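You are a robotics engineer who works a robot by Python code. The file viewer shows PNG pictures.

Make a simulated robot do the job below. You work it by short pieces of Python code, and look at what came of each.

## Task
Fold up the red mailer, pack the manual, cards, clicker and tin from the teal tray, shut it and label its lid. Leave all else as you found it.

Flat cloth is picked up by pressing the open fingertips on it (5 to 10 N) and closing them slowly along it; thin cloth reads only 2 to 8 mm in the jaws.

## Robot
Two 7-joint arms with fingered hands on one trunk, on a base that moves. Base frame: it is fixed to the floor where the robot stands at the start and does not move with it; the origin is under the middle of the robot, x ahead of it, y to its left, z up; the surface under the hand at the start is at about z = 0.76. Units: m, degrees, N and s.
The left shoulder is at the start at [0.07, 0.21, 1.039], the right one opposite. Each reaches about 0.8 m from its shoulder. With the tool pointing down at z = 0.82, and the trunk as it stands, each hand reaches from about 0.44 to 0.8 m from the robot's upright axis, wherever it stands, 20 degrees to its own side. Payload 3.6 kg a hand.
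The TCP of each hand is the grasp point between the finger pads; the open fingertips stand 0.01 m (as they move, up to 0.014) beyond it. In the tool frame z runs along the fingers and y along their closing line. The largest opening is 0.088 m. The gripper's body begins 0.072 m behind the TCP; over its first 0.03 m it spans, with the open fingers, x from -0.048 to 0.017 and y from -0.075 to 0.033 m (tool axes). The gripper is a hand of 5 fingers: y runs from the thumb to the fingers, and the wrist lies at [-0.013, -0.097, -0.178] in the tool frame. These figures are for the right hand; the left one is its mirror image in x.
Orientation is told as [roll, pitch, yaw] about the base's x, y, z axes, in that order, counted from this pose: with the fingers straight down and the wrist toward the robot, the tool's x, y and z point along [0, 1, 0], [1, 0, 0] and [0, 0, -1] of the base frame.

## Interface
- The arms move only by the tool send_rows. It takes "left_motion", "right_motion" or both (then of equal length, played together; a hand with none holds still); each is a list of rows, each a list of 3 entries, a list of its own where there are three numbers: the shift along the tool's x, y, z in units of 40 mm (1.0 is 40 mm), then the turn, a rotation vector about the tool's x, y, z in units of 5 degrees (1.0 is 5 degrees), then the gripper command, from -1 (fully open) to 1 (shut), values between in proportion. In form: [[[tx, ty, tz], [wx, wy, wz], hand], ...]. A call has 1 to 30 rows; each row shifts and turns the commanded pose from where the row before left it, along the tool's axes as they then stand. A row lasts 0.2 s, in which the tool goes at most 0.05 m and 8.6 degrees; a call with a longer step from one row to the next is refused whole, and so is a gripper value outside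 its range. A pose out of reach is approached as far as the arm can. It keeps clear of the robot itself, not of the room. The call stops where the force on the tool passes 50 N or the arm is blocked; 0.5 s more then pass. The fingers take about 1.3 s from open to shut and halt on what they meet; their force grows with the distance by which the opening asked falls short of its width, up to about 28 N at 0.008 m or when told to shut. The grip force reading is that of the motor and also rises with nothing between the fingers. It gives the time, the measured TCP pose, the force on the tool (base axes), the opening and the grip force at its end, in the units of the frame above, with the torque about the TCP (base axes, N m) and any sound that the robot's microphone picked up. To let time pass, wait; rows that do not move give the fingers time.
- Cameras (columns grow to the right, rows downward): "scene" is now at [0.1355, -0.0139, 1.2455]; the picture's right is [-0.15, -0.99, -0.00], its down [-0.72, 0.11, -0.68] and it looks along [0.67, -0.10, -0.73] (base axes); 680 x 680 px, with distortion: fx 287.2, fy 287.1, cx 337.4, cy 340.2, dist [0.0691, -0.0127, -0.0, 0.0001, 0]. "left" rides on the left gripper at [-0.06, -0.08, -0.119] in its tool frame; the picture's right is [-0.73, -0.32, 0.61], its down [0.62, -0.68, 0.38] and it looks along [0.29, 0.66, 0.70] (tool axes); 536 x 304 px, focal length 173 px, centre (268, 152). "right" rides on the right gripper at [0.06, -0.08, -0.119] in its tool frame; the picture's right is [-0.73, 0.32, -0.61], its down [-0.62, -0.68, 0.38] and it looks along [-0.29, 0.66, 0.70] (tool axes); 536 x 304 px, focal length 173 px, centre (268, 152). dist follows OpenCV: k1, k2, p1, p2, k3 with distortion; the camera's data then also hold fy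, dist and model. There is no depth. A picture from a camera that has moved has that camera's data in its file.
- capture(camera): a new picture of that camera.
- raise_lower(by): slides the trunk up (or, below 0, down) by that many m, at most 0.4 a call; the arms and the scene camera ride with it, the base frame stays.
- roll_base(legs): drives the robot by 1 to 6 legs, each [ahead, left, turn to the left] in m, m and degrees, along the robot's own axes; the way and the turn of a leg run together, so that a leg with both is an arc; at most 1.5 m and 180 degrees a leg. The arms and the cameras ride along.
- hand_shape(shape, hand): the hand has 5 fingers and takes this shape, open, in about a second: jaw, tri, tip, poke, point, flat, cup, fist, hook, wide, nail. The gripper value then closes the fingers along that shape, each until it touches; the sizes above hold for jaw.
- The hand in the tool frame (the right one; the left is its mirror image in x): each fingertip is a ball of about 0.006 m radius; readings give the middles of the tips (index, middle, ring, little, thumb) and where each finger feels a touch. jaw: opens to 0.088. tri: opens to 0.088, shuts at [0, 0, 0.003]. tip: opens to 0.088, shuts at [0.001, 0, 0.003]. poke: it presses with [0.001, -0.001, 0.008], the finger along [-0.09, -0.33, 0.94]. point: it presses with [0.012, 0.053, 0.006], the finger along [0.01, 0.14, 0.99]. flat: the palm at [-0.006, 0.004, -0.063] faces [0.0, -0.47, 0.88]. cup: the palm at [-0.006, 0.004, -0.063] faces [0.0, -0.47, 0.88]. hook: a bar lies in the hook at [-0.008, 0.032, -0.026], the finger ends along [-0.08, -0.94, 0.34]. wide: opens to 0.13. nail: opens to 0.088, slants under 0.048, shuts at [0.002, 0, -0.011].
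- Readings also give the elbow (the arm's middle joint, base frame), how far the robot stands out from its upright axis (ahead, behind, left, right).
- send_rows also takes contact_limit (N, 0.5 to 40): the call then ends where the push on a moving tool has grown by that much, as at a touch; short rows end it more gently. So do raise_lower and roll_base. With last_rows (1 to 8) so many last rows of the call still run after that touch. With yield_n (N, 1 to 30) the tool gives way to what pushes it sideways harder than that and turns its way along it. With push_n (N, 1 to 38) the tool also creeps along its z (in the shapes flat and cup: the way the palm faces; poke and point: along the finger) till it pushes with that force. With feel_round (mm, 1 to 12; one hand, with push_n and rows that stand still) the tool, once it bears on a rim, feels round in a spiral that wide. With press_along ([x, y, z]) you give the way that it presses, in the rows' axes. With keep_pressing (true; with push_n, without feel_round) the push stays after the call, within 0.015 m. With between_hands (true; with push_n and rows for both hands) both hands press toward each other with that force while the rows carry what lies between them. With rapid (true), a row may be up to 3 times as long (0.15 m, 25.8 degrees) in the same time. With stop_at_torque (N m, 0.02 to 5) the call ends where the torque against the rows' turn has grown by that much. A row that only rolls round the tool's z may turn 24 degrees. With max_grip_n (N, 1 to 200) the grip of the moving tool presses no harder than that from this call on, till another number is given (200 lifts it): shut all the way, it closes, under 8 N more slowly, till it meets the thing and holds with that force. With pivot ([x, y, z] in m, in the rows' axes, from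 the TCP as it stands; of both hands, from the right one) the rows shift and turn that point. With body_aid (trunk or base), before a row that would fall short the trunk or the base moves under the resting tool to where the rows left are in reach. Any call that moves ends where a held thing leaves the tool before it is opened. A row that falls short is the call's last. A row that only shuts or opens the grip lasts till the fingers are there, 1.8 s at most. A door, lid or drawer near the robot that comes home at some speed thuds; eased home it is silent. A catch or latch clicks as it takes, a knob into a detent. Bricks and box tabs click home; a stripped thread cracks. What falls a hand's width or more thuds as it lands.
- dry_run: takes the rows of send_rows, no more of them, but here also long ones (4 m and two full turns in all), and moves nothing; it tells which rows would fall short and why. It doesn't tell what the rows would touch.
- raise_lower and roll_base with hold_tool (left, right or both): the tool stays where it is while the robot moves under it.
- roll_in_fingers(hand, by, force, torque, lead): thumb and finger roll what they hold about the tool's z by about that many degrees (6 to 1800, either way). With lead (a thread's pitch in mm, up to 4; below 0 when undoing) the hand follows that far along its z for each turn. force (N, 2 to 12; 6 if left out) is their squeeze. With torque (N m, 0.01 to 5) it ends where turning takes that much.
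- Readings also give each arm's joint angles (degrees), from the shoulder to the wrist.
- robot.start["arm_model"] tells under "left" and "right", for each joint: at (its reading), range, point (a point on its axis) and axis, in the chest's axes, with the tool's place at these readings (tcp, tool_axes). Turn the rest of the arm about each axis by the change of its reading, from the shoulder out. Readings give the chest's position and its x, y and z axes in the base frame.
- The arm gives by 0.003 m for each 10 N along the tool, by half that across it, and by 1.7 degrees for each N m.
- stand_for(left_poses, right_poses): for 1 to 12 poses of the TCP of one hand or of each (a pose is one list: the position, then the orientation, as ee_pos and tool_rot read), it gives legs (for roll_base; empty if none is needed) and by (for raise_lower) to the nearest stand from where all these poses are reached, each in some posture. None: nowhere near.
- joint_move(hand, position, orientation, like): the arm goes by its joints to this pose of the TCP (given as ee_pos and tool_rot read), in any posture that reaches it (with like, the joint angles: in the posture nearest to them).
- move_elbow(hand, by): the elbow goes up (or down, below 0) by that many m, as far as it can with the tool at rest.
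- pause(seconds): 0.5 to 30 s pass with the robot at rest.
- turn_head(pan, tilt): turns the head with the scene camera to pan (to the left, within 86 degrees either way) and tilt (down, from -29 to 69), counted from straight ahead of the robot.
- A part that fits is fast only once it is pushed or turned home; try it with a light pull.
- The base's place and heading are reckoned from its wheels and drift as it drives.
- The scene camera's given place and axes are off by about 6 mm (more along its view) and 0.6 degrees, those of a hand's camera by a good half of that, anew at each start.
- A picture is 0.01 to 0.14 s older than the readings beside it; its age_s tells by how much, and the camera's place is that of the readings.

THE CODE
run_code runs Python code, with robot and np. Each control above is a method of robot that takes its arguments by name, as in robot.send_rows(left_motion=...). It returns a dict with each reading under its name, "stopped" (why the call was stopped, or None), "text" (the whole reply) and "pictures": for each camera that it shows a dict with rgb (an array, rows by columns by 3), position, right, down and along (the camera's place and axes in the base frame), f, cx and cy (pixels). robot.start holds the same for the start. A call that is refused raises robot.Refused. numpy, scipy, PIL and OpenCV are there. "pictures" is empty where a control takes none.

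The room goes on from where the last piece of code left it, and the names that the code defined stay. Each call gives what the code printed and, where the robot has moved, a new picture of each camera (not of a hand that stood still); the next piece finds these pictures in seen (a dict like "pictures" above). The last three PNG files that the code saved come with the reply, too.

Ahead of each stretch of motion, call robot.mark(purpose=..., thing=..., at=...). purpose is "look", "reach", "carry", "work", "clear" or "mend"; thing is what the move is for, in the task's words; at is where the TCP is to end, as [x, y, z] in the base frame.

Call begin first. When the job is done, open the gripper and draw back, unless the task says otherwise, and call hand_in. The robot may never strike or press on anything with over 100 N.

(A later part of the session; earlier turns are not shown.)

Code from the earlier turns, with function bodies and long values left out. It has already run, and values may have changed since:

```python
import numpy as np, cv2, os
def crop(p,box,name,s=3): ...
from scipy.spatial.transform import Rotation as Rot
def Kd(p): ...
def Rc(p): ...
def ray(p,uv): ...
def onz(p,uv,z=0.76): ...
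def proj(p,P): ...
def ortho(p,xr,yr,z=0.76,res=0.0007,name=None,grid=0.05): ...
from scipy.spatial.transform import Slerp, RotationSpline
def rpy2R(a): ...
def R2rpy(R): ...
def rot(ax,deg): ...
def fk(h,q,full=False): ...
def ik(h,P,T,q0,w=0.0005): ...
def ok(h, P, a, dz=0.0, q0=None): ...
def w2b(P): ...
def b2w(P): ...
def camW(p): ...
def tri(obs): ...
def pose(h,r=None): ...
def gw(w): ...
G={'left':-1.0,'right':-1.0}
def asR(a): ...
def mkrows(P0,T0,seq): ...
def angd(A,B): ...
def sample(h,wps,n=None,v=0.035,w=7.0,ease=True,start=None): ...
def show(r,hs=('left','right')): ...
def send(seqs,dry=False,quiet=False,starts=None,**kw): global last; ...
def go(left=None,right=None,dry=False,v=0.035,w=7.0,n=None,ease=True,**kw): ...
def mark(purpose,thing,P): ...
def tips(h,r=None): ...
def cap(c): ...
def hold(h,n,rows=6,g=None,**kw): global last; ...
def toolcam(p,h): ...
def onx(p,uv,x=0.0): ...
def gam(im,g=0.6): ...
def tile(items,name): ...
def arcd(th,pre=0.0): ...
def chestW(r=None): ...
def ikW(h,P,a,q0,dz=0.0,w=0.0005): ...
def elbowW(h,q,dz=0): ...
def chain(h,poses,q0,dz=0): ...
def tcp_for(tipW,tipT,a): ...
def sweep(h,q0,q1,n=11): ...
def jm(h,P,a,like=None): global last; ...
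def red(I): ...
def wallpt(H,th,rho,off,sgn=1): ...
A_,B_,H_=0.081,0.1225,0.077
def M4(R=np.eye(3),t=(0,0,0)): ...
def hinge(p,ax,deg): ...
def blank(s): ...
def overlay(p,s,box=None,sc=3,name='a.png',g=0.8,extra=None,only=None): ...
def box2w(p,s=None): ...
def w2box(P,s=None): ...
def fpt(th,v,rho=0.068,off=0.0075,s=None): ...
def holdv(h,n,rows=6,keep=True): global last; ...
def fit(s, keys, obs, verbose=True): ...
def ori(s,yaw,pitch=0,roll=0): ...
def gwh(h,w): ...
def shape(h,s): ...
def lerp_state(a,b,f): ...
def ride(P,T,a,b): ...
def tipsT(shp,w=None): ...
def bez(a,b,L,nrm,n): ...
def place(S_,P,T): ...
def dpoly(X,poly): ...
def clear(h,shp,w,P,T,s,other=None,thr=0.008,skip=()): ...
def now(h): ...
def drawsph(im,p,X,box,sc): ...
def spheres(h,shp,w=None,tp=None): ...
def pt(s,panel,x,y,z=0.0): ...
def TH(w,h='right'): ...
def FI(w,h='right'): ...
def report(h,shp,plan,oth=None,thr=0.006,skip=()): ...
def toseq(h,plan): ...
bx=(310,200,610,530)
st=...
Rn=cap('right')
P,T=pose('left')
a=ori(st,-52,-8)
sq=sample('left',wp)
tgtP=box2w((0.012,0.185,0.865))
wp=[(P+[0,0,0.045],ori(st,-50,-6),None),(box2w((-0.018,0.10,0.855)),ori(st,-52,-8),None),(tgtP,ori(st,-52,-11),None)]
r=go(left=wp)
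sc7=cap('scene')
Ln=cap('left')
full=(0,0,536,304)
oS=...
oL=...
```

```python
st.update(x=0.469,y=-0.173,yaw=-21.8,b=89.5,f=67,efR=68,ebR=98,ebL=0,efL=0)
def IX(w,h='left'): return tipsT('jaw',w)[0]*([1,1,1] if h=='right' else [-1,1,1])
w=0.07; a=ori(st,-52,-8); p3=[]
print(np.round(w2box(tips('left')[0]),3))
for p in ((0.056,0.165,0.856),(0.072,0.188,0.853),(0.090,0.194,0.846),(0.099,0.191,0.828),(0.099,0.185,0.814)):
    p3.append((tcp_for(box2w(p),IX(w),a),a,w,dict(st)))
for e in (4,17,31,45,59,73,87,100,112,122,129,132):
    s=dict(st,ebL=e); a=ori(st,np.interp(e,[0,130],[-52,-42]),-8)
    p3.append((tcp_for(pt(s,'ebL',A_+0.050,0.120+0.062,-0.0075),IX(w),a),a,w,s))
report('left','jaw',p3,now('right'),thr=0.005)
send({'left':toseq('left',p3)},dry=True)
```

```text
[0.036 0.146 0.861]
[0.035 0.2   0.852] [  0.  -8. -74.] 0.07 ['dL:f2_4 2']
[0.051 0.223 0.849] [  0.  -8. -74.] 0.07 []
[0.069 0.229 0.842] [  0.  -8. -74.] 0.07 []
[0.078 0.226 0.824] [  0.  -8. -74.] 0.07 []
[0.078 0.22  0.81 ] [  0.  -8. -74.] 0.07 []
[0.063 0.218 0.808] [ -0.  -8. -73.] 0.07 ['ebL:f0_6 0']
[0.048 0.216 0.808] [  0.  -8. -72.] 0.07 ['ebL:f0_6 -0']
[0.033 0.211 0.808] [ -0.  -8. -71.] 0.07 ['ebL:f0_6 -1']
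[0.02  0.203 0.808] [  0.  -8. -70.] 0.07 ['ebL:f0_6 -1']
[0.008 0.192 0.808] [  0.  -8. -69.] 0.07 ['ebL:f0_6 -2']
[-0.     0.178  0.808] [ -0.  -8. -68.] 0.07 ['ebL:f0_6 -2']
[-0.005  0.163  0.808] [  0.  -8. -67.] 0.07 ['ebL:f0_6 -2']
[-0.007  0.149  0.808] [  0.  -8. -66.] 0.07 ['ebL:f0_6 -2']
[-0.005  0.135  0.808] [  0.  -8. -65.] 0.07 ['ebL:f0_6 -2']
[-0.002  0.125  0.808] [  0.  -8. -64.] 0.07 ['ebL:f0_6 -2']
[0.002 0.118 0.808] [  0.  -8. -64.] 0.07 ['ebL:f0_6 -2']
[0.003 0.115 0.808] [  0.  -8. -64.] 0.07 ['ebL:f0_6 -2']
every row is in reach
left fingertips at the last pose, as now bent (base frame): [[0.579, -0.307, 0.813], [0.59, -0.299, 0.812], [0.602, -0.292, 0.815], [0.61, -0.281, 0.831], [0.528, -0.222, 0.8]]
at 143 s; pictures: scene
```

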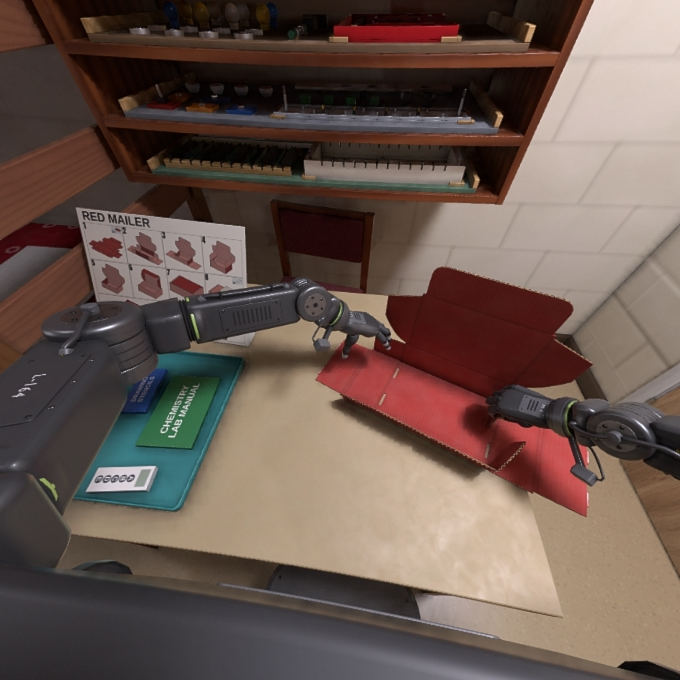

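```python
a=ori(st,-52,-8)
for i,p in enumerate(((0.050,0.176,0.857),(0.068,0.199,0.853),(0.090,0.202,0.846),(0.100,0.194,0.828))):
    p3[i]=(tcp_for(box2w(p),IX(w),a),a,w,dict(st))
report('left','jaw',p3[:5],None,thr=0.008)
mark('reach','red mailer back left ear',p3[4][0])
r=send({'left':toseq('left',p3[:5])},quiet=True); La=cap('left'); print(r.get('left_touch'),r['left_force'])
if not r['stopped'] and np.linalg.norm(r['left_force'])<1.8:
    mark('work','red mailer back left ear',p3[-1][0])
    r=send({'left':toseq('left',p3[5:])}); show(r,('right',))
sc7=cap('scene'); Ln=cap('left')
overlay(sc7,p3[-1][3],bx,3.3,'a.png')
overlay(Ln,p3[-1][3],None,2,'b.png')
```

```text
[0.029 0.211 0.853] [  0.  -8. -74.] 0.07 []
[0.047 0.234 0.849] [  0.  -8. -74.] 0.07 []
[0.069 0.237 0.842] [  0.  -8. -74.] 0.07 []
[0.079 0.229 0.824] [  0.  -8. -74.] 0.07 []
[0.078 0.22  0.81 ] [  0.  -8. -74.] 0.07 []
None [-0.1, 0.5, 0.3]
L pos [ 0.5141 -0.0664  0.8086] rpy [ -0.2  -8.1 -63.6] F [-0.   1.2 -0.9] M [-0.   -0.02  0.04] w 0.0685 gf 0.1 q [ 67  22 -94  85  64 -31   6]
   > left_touch: [-, [0.0089, 0.0553, -0.0082], -, -, -]
   > right_still pressing with: 10
   > right_touch: [[0.0054, 0.0045, 0.0018], [-0.0083, 0.0045, 0.0019], [-0.0224, 0.0017, 0.0013], [-0.0353, 0.0021, -0.0111], [0.001, 0.0026, 0.0001]]
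   > left joints allow a turn about the tool's z of: [0.0, -70.0]
R pos [ 0.4522 -0.2895  0.8027] rpy [-19.8  -4.7  66.6] F [-0.6 -0.3 10.2] M [ 0.01 -0.07  0.02] w 0.0061 gf 23.7 q [  80   75 -119  109  -91   10  133]
   > left_touch: [-, [0.0089, 0.0553, -0.0082], -, -, -]
   > right_still pressing with: 10
   > right_touch: [[0.0054, 0.0045, 0.0018], [-0.0083, 0.0045, 0.0019], [-0.0224, 0.0017, 0.0013], [-0.0353, 0.0021, -0.0111], [0.001, 0.0026, 0.0001]]
   > left joints allow a turn about the tool's z of: [0.0, -70.0]
at 148 s; pictures: scene, left, a.png, b.png
```

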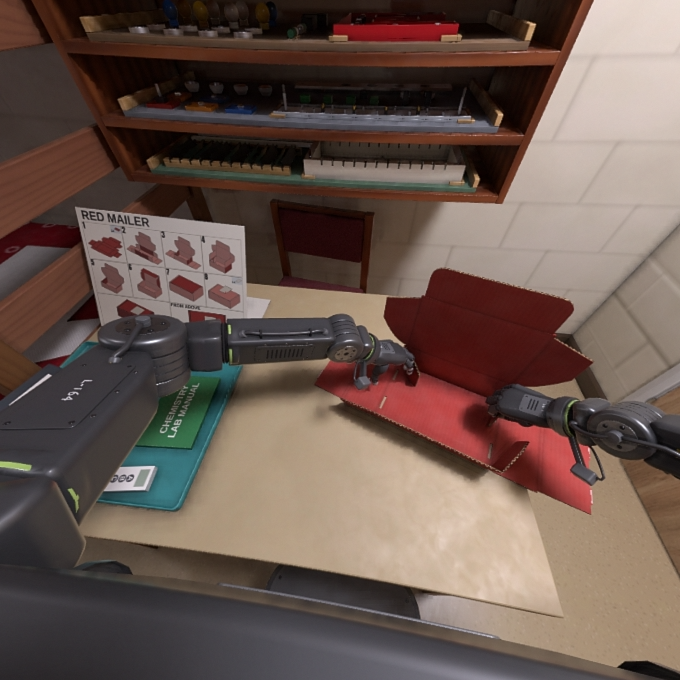

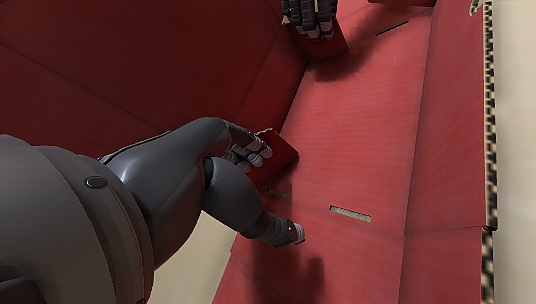

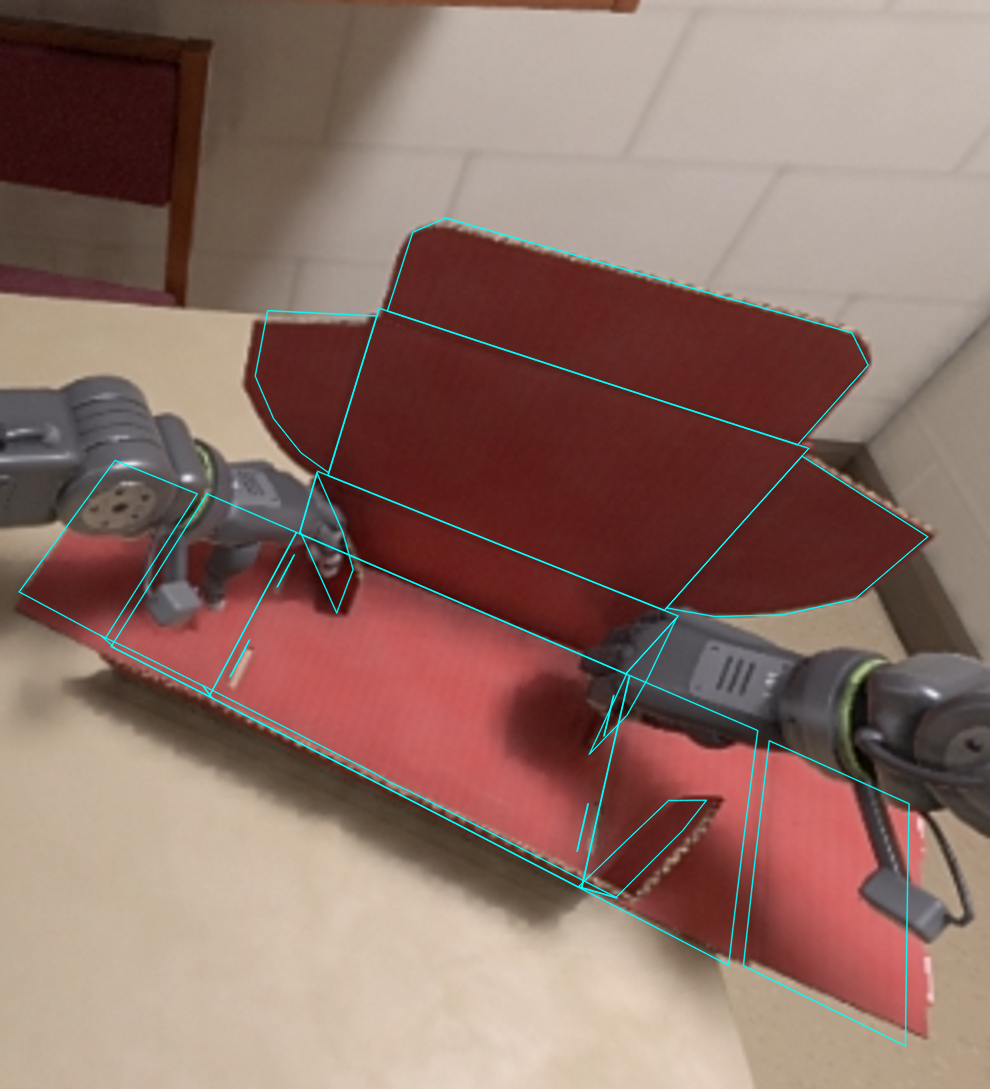

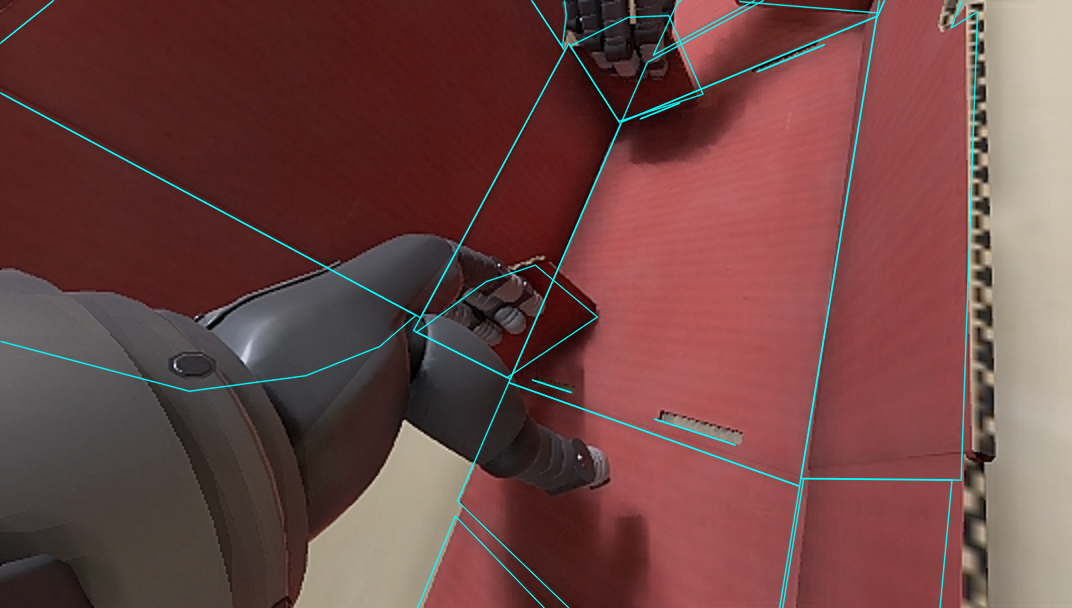

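```python
st.update(x=0.467,y=-0.1755,yaw=-19.8,b=90,f=67,efR=68,ebR=98,ebL=70,efL=0)
p2=[]; w=0.066
for e,ps in ((120,-44),(100,-45),(80,-46)):
    s=dict(st,ebL=e); a=ori(st,ps,-9)
    p2.append((tcp_for(pt(s,'ebL',A_+0.054,0.120+0.064,-0.009),IX(w),a),a,w,s))
w=0.058
for p,ps,pi,ww in (((-0.040,0.214,0.815),-44,-14,0.062),((-0.072,0.224,0.820),-39,-20,0.058),((-0.104,0.222,0.814),-33,-26,0.055),((-0.124,0.205,0.803),-27,-30,0.055),((-0.119,0.184,0.794),-22,-32,0.055)):
    a=ori(st,ps,pi); p2.append((tcp_for(box2w(p),TH(ww),a),a,ww,dict(st)))
n2=len(p2); w=0.055
for e in (6,20,34,48,62,76,90,103,114,122,126):
    s=dict(st,efL=e,f=67+(12*np.cos(np.radians(e))*np.clip(e/30,0,1) if e<90 else 6*np.cos(np.radians(e)))); a=ori(st,np.interp(e,[-6,126],[-22,-76]),-32)
    p2.append((tcp_for(pt(s,'efL',-A_-0.042,0.120+0.058,-0.0075),TH(w),a),a,w,s))
report('left','jaw',p2,now('right'),thr=0.005)
send({'left':toseq('left',p2)},dry=True)
```

```text
[-0.003  0.126  0.811] [  0.  -9. -64.] 0.066 ['ebL:f0_7 -1']
[-0.008  0.149  0.811] [  0.  -9. -65.] 0.066 ['ebL:f0_7 -0']
[-0.004  0.171  0.811] [  0.  -9. -66.] 0.066 ['ebL:f0_7 0']
[-0.014  0.189  0.826] [ -0. -14. -64.] 0.062 []
[-0.047  0.204  0.834] [  0. -20. -59.] 0.058 []
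[-0.079  0.206  0.83 ] [ -0. -26. -53.] 0.055 []
[-0.099  0.192  0.821] [ -0. -30. -47.] 0.055 []
[-0.094  0.174  0.813] [  0. -32. -42.] 0.055 []
[-0.073  0.166  0.82 ] [  0. -32. -47.] 0.055 ['efL:th_10 0']
[-0.057  0.162  0.825] [  0. -32. -52.] 0.055 ['efL:th_10 0']
[-0.044  0.155  0.828] [  0. -32. -58.] 0.055 ['efL:th_10 0']
[-0.035  0.145  0.831] [  0. -32. -64.] 0.055 ['efL:th_10 0']
[-0.03   0.133  0.835] [  0. -32. -70.] 0.055 ['efL:th_10 0']
[-0.029  0.119  0.839] [ -0. -32. -75.] 0.055 ['efL:th_10 0']
[-0.031  0.104  0.842] [  0. -32. -81.] 0.055 ['efL:th_10 0']
[-0.034  0.089  0.843] [  0. -32. -86.] 0.055 ['efL:th_10 0']
[-0.04   0.077  0.843] [  0. -32. -91.] 0.055 ['efL:th_10 0']
[-0.044  0.069  0.842] [  0. -32. -94.] 0.055 ['efL:th_10 0']
[-0.047  0.065  0.841] [  0. -32. -96.] 0.055 ['efL:th_10 0']
every row is in reach
left fingertips at the last pose, as now bent (base frame): [[0.487, -0.339, 0.86], [0.501, -0.338, 0.859], [0.515, -0.337, 0.864], [0.528, -0.33, 0.875], [0.49, -0.268, 0.818]]
at 148 s; pictures: scene
```

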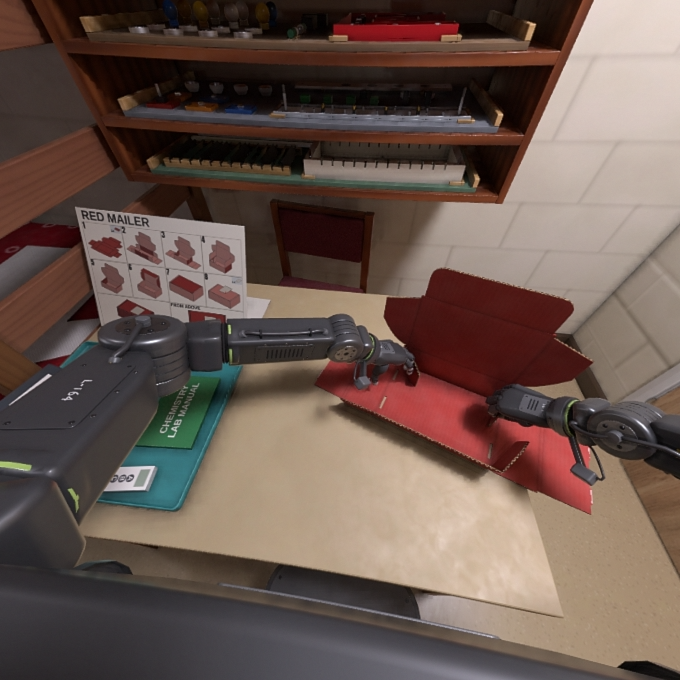

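```python
mark('reach','red mailer front left ear',p2[n2-1][0])
r=send({'left':toseq('left',p2[:n2])},quiet=True); La=cap('left'); Sa=cap('scene'); print(r.get('left_touch'),r['left_force'])
if not r['stopped'] and np.linalg.norm(r['left_force'])<1.8:
    mark('work','red mailer front left ear',p2[-1][0])
    r=send({'left':toseq('left',p2[n2:])}); show(r,('right',))
sc7=cap('scene'); Ln=cap('left')
overlay(Sa,st,bx,3.3,'c.png')
overlay(sc7,p2[-1][3],bx,3.3,'a.png')
overlay(Ln,p2[-1][3],None,2,'b.png')
```

```text
None [-0.4, 0.1, -0.3]
L pos [ 0.4444 -0.0988  0.8429] rpy [  0.1 -32.1 -96. ] F [1.2 0.6 0.6] M [0.04 0.   0.  ] w 0.0556 gf 0.0 q [  86   16 -130   83   34   31   42]
   > left_touch: [-, -, -, -, [-0.0048, -0.0315, 0.0045]]
   > right_still pressing with: 10
   > right_touch: [[0.0047, 0.0049, 0.0028], [-0.0085, 0.0043, 0.0015], [-0.0228, 0.002, -0.0008], -, [0.0008, 0.0023, 0.0003]]
   > left joints allow a turn about the tool's z of: [260.0, -110.0]
R pos [ 0.4539 -0.2908  0.8032] rpy [-19.8  -4.7  66.6] F [ 0.9 -0.2  9.8] M [ 0.04 -0.06 -0.02] w 0.0061 gf 24.1 q [  80   75 -119  109  -91   10  133]
   > left_touch: [-, -, -, -, [-0.0048, -0.0315, 0.0045]]
   > right_still pressing with: 10
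   > right_touch: [[0.0047, 0.0049, 0.0028], [-0.0085, 0.0043, 0.0015], [-0.0228, 0.002, -0.0008], -, [0.0008, 0.0023, 0.0003]]
   > left joints allow a turn about the tool's z of: [260.0, -110.0]
at 154 s; pictures: scene, left, c.png, a.png, b.png
```

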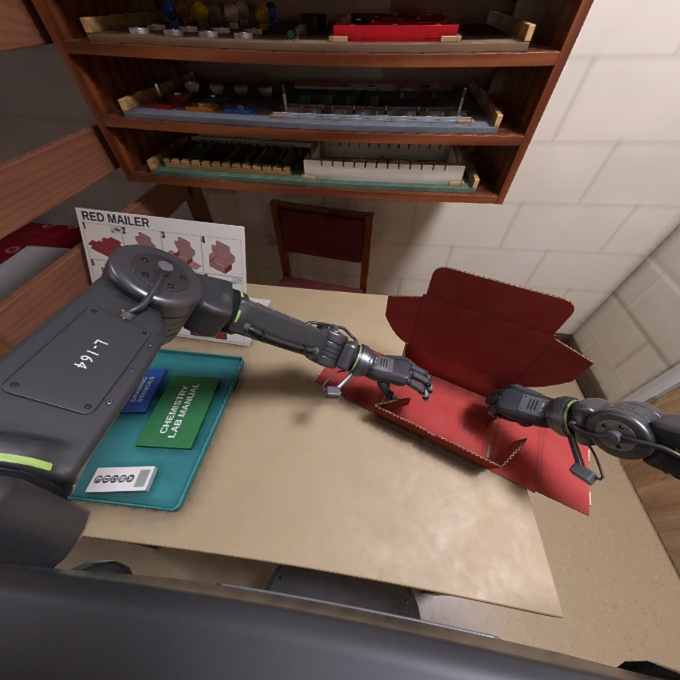

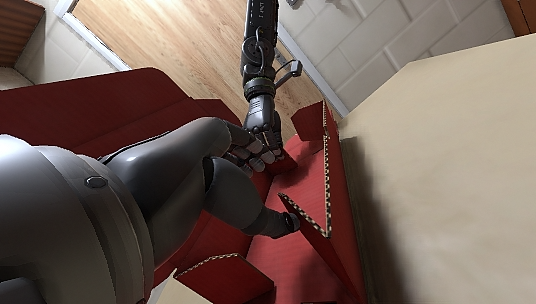

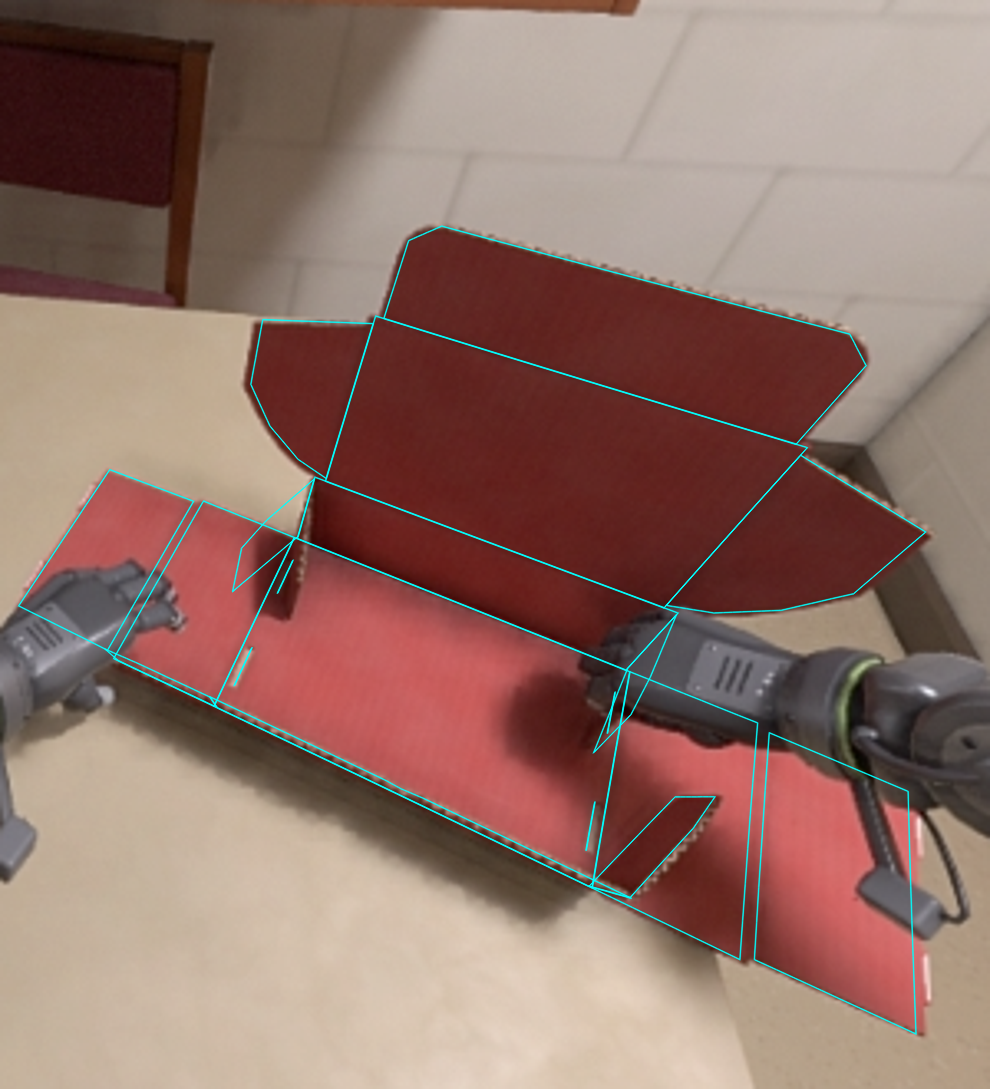

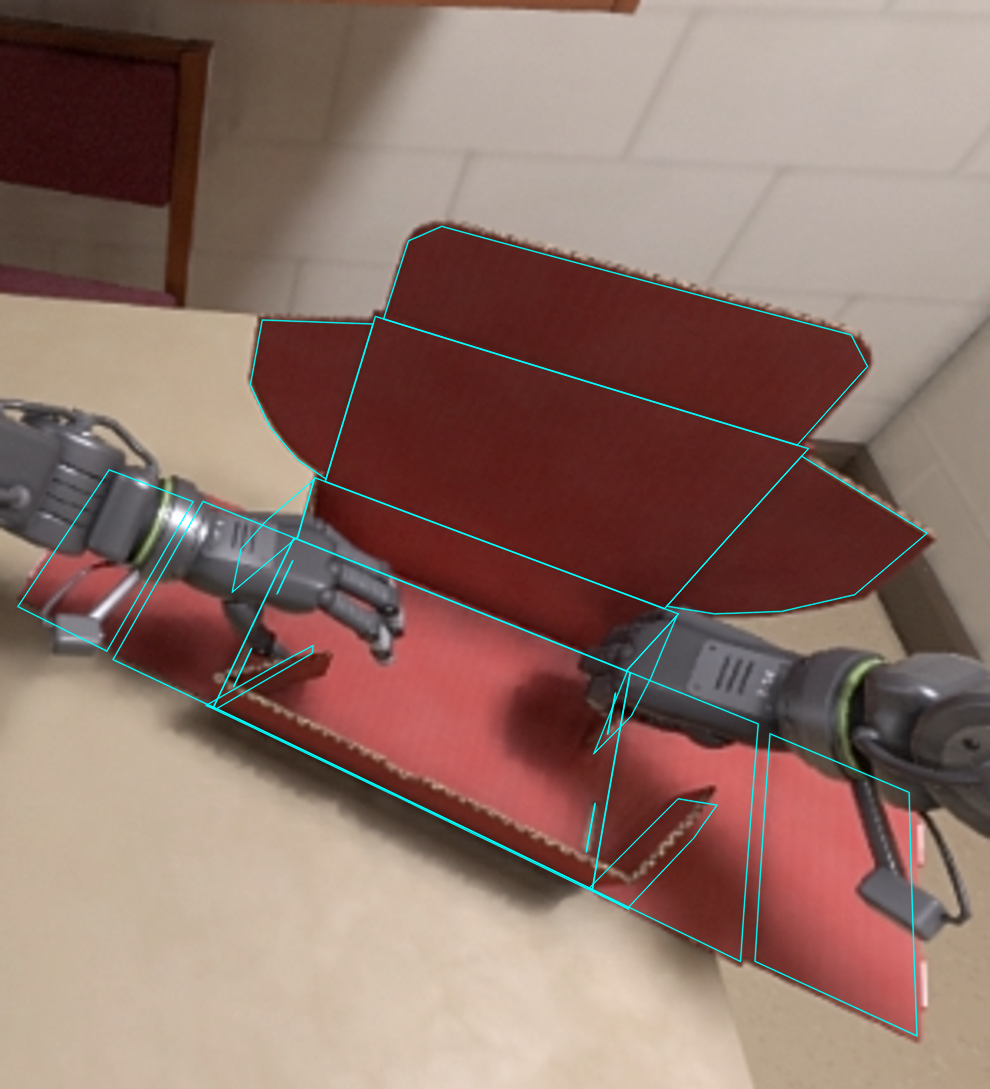

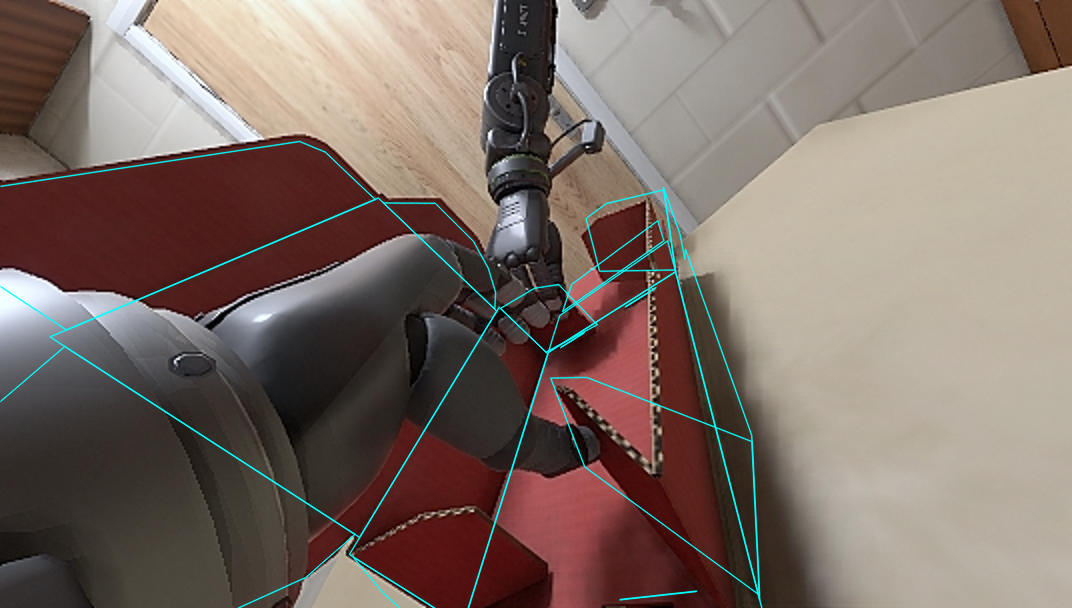

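```python
st.update(x=0.468,y=-0.1765,yaw=-20.2,b=90,f=77,efR=68,ebR=98,ebL=103,efL=70)
p4=[]
for e,ps,pi,ro in ((116,-78,-30,2),(100,-82,-25,6),(83,-86,-19,12),(66,-90,-12,18)):
    s=dict(st,efL=max(e,70)); a=ori(st,ps,pi,ro); w=0.06
    p4.append((tcp_for(pt(dict(s,efL=e),'efL',-A_-0.046,0.120+0.060,-0.0085),TH(w),a),a,w,s))
for p,ps,pi,ro,w in (((-0.012,0.121,0.822),-93,-6,25,0.066),((0.003,0.120,0.817),-95,-2,31,0.068),((0.014,0.120,0.812),-97,0,37,0.066),((0.018,0.122,0.810),-98,0,42,0.05),((0.018,0.124,0.809),-99,0,46,0.03)):
    p4.append((box2w(p),ori(st,ps,pi,ro),w,dict(st)))
report('left','jaw',p4,now('right'),thr=0.006)
fin=[]
for ro,f in ((46,77),(50,83),(54,88),(57,90)):
    fin.append((box2w((0.018,0.1255,0.809)),ori(st,-99,0,ro),0.0,dict(st,ebL=85,f=f,efL=76)))
report('left','jaw',fin,now('right'),thr=0.012)
send({'left':toseq('left',p4+fin)},dry=True)
```

```text
[-0.029  0.072  0.839] [  2. -30. -98.] 0.06 ['efL:th_10 1']
[-0.028  0.086  0.837] [   6.  -25. -102.] 0.06 ['efL:th_10 1']
[-0.032  0.102  0.833] [  12.  -19. -106.] 0.06 ['efL:th_10 1']
[-0.042  0.117  0.827] [  18.  -12. -110.] 0.06 ['efL:th_10 5']
[-0.012  0.121  0.822] [  25.   -6. -113.] 0.066 []
[0.003 0.12  0.817] [  31.   -2. -115.] 0.068 []
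[0.014 0.12  0.812] [  37.    0. -117.] 0.066 []
[0.018 0.122 0.81 ] [  42.    0. -118.] 0.05 ['ebL:f0_8 5']
[0.018 0.124 0.809] [  46.    0. -119.] 0.03 ['efL:th_2 4', 'ebL:f0_8 -6']
[0.018 0.126 0.809] [  46.    0. -119.] 0.0 ['efL:palm 4', 'ebL:th_10 -1']
[0.018 0.126 0.809] [  50.    0. -119.] 0.0 ['efL:palm 2', 'ebL:th_10 -1']
[0.018 0.126 0.809] [  54.    0. -119.] 0.0 ['efL:palm 1', 'ebL:th_10 -1']
[0.018 0.126 0.809] [  57.    0. -119.] 0.0 ['efL:palm -1', 'ebL:th_10 -1']
every row is in reach
left fingertips at the last pose, as now bent (base frame): [[0.558, -0.288, 0.801], [0.565, -0.291, 0.813], [0.569, -0.293, 0.827], [0.567, -0.295, 0.843], [0.584, -0.227, 0.806]]
at 154 s; pictures: scene
```

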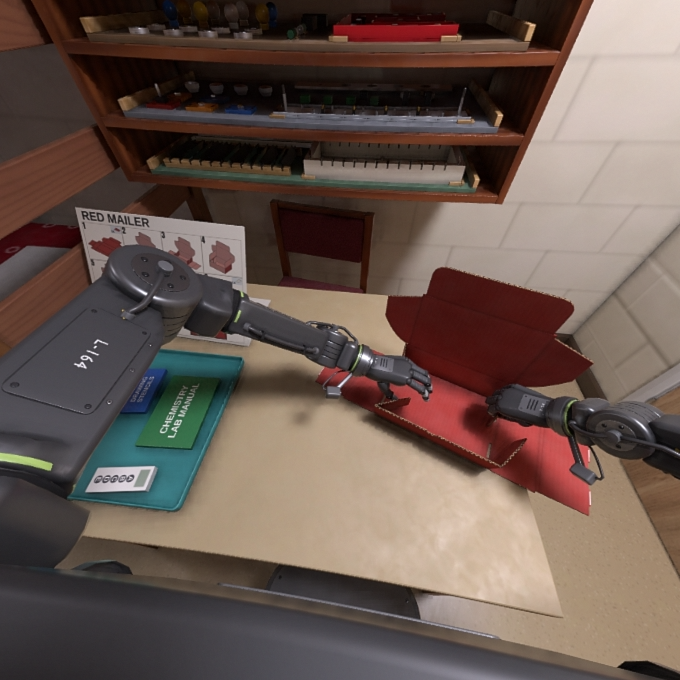

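```python
mark('reach','red mailer left ears: hold both walls upright',p4[-1][0])
r=send({'left':toseq('left',p4[:-1])})
sc7=cap('scene'); Ln=cap('left'); Rn=cap('right')
bx2=(320,330,540,490)
overlay(sc7,st,bx2,5,'a.png')
overlay(Ln,None,None,2,'b.png',g=0.6)
overlay(Rn,None,(150,0,400,160),4,'c.png',g=0.6)
```

```text
Traceback (most recent call last):
  File "code62", line 3, in <module>
    r=send({'left':toseq('left',p4[:-1])})
  File "code9", line 46, in send
    r=robot.send_rows(**{k:v[i:i+30] for k,v in args.items()},**kw); last=r
Refused: row 4 steps farther than a row can; nothing moved
at 154 s; pictures: scene
```

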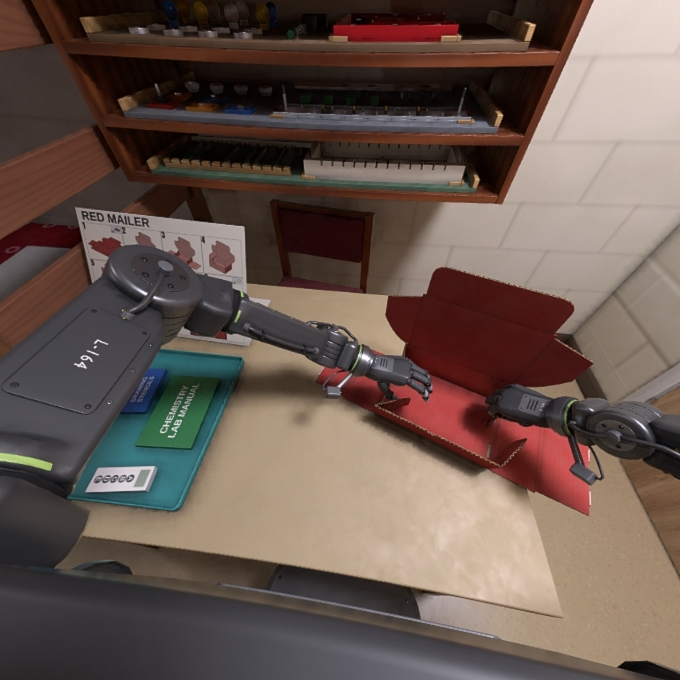

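```python
def dens(h,seq,vmax=0.045,wmax=8.0,n=None,start=None):
    P0,T0=start or pose(h); Ps=np.array([P0]+[s[0] for s in seq]); Ts=[T0]+[asR(s[1]) for s in seq]; gs=[G[h]]+[s[2] for s in seq]
    c=np.array([0]+[max(1,np.linalg.norm(Ps[i+1]-Ps[i])/vmax,angd(Ts[i],Ts[i+1])/wmax) for i in range(len(seq))]).cumsum()
    n=max(n or 0,int(np.ceil(c[-1]-1e-6))); s=np.linspace(0,c[-1],n+1)[1:]
    tt=Slerp(c,Rot.from_matrix(Ts))(np.clip(s,0,c[-1])).as_matrix()
    return [(np.array([np.interp(x,c,Ps[:,k]) for k in range(3)]),tt[i],float(np.interp(x,c,gs))) for i,x in enumerate(s)]
def run(h,plan,**kw): return send({h:dens(h,toseq(h,plan))},**kw)
mark('reach','red mailer left ears: hold both walls upright',p4[-1][0])
r=run('left',p4[:-1])
sc7=cap('scene'); Ln=cap('left'); Rn=cap('right')
bx2=(320,330,540,490)
overlay(sc7,st,bx2,5,'a.png')
overlay(Ln,None,None,2,'b.png',g=0.6)
overlay(Rn,None,(150,0,400,160),4,'c.png',g=0.6)
```

```text
L pos [ 0.5275 -0.0663  0.8089] rpy [ 4.210e+01 -1.000e-01 -1.179e+02] F [-0.   0.6  0.6] M [ 0.03 -0.   -0.02] w 0.0497 gf 0.1 q [  85   17 -125   84    4    6   23]
   > right_still pressing with: 10
   > right_touch: [[0.0045, 0.0048, 0.0023], [-0.0076, 0.0041, 0.0019], [-0.0233, 0.0015, -0.0004], -, [0.0013, 0.0018, -0.0006]]
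   > left joints allow a turn about the tool's z of: [210.0, -100.0]
at 156 s; pictures: scene, left, a.png, b.png, c.png
```

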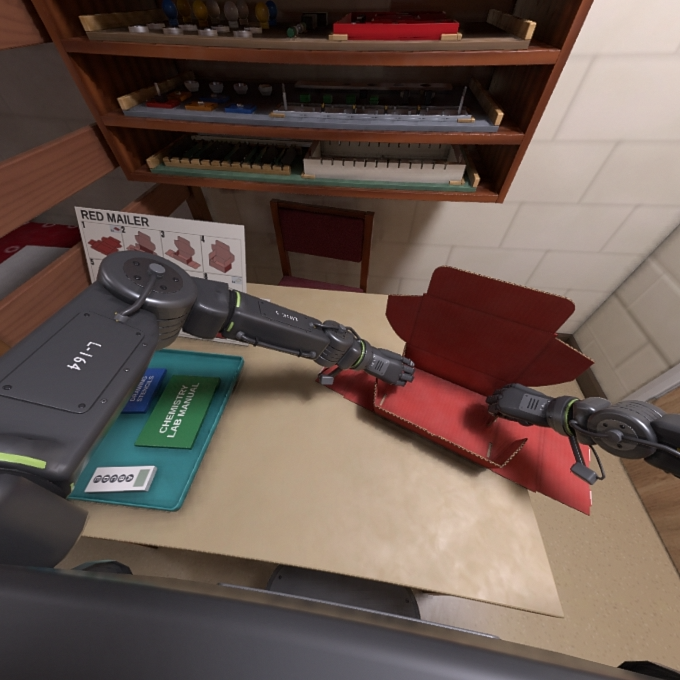

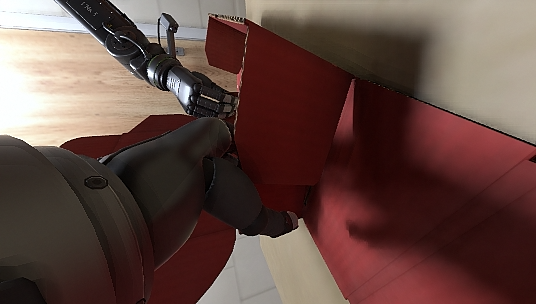

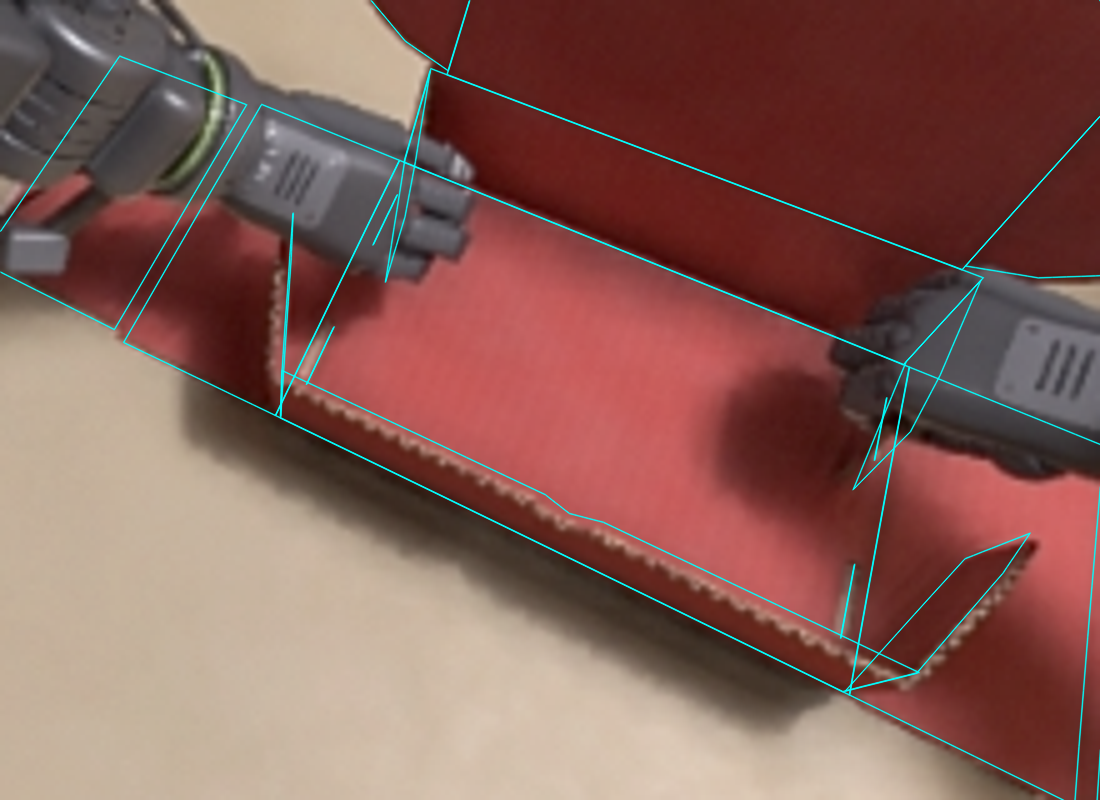

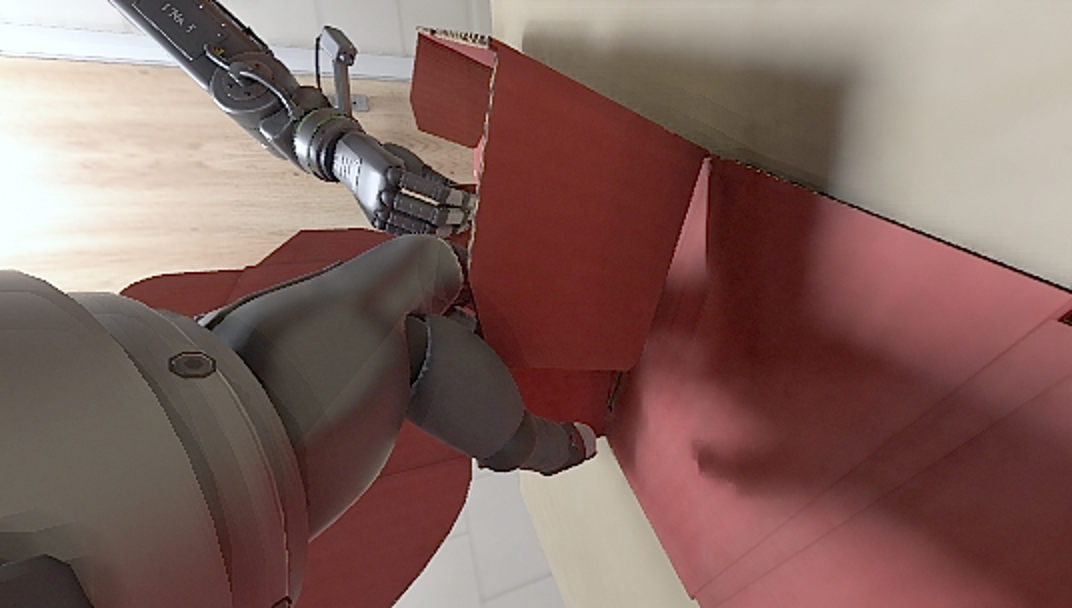

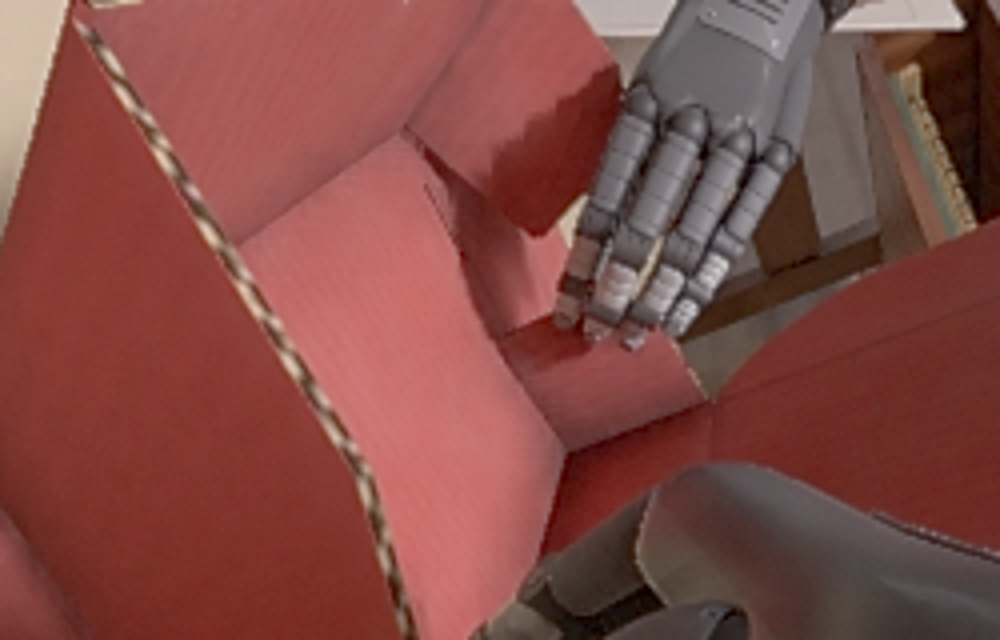

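```python
pl=[(box2w((0.022,0.123,0.809)),ori(st,-98,0,45),0.03,st),(box2w((0.023,0.125,0.809)),ori(st,-99,0,47),0.01,st)]
mark('work','red mailer left ears: hold both walls upright',box2w((0.023,0.1255,0.806)))
r=run('left',pl,quiet=True)
last=robot.send_rows(left_motion=[[[0,0,0],[0,0,0],1.0]],max_grip_n=24); G['left']=1.0; show(last,('left',))
if last['left_grasp_force']>15:
    P,T=pose('left')
    sq=[(P,rot(rot([0,0,1],st['yaw'])@[0,1,0],-d_)@T,1.0) for d_ in (2,4,6,6,6,6)]
    r=send({'left':sq},push_n=10,keep_pressing=True,press_along=[float(x) for x in T.T@np.array([0,0,-1.])]); show(r,('right',))
sc7=cap('scene'); Ln=cap('left'); Rn=cap('right')
overlay(sc7,dict(st,f=88,efL=75,ebL=85),bx2,5,'a.png')
overlay(Ln,None,None,2,'b.png',g=0.6)
overlay(Rn,None,(150,0,400,160),4,'c.png',g=0.6)
```

```text
L pos [ 0.5323 -0.0686  0.8093] rpy [ 4.690e+01 -1.000e-01 -1.191e+02] F [-1. -1.  1.] M [-0.03  0.02 -0.02] w 0.0139 gf 19.0 q [  80   20 -120   84    1    6   18]
   > left_mean force: [-1.22, -1.66, 0.68]
   > left_touch: [[-0.0052, 0.0078, 0.0022], [0.0094, 0.0067, 0.0013], [0.0216, 0.0051, -0.001], -, [-0.0012, 0.005, -0.0034]]
   > right_mean force: [0.03, 0.03, 9.36]
   > right_still pressing with: 10
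   > right_touch: [[0.0047, 0.0056, 0.0024], [-0.0093, 0.0035, 0.0022], [-0.0231, 0.0022, 0.0011], -, [0.0011, 0.0019, -0.0006]]
   > left joints allow a turn about the tool's z of: [200.0, -100.0]
L pos [ 0.532  -0.068   0.8084] rpy [  51.8    0.9 -119.7] F [-1.4 -1.7 10.9] M [ 0.17  0.42 -0.12] w 0.009 gf 23.8 q [  75   22 -115   85   -3    4   12]
   > left_mean force: [-1.01, -1.48, 9.56]
   > left_still pressing with: 10
   > left_touch: [[-0.002, 0.0074, 0.0024], [0.0081, 0.0053, 0.002], [0.0228, 0.0055, -0.0009], -, [0.0002, 0.0042, -0.0017]]
   > right_mean force: [0.93, -0.02, 10.0]
   > right_still pressing with: 10
   > right_touch: [[0.0052, 0.0051, 0.002], [-0.0106, 0.0039, 0.003], [-0.0232, 0.0018, 0.0006], [-0.0361, 0.0017, -0.0104], [-0.0004, 0.0019, -0.0007]]
   > left joints allow a turn about the tool's z of: [50.0, -90.0]
R pos [ 0.4539 -0.2908  0.8024] rpy [-20.   -4.9  66.7] F [ 1.7 -0.4  9.1] M [-0.01 -0.07  0.01] w 0.0058 gf 24.0 q [  80   75 -119  109  -91   10  132]
   > left_mean force: [-1.01, -1.48, 9.56]
   > left_still pressing with: 10
   > left_touch: [[-0.002, 0.0074, 0.0024], [0.0081, 0.0053, 0.002], [0.0228, 0.0055, -0.0009], -, [0.0002, 0.0042, -0.0017]]
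   > right_mean force: [0.93, -0.02, 10.0]
   > right_still pressing with: 10
   > right_touch: [[0.0052, 0.0051, 0.002], [-0.0106, 0.0039, 0.003], [-0.0232, 0.0018, 0.0006], [-0.0361, 0.0017, -0.0104], [-0.0004, 0.0019, -0.0007]]
   > left joints allow a turn about the tool's z of: [50.0, -90.0]
at 160 s; pictures: scene, left, a.png, b.png, c.png
```

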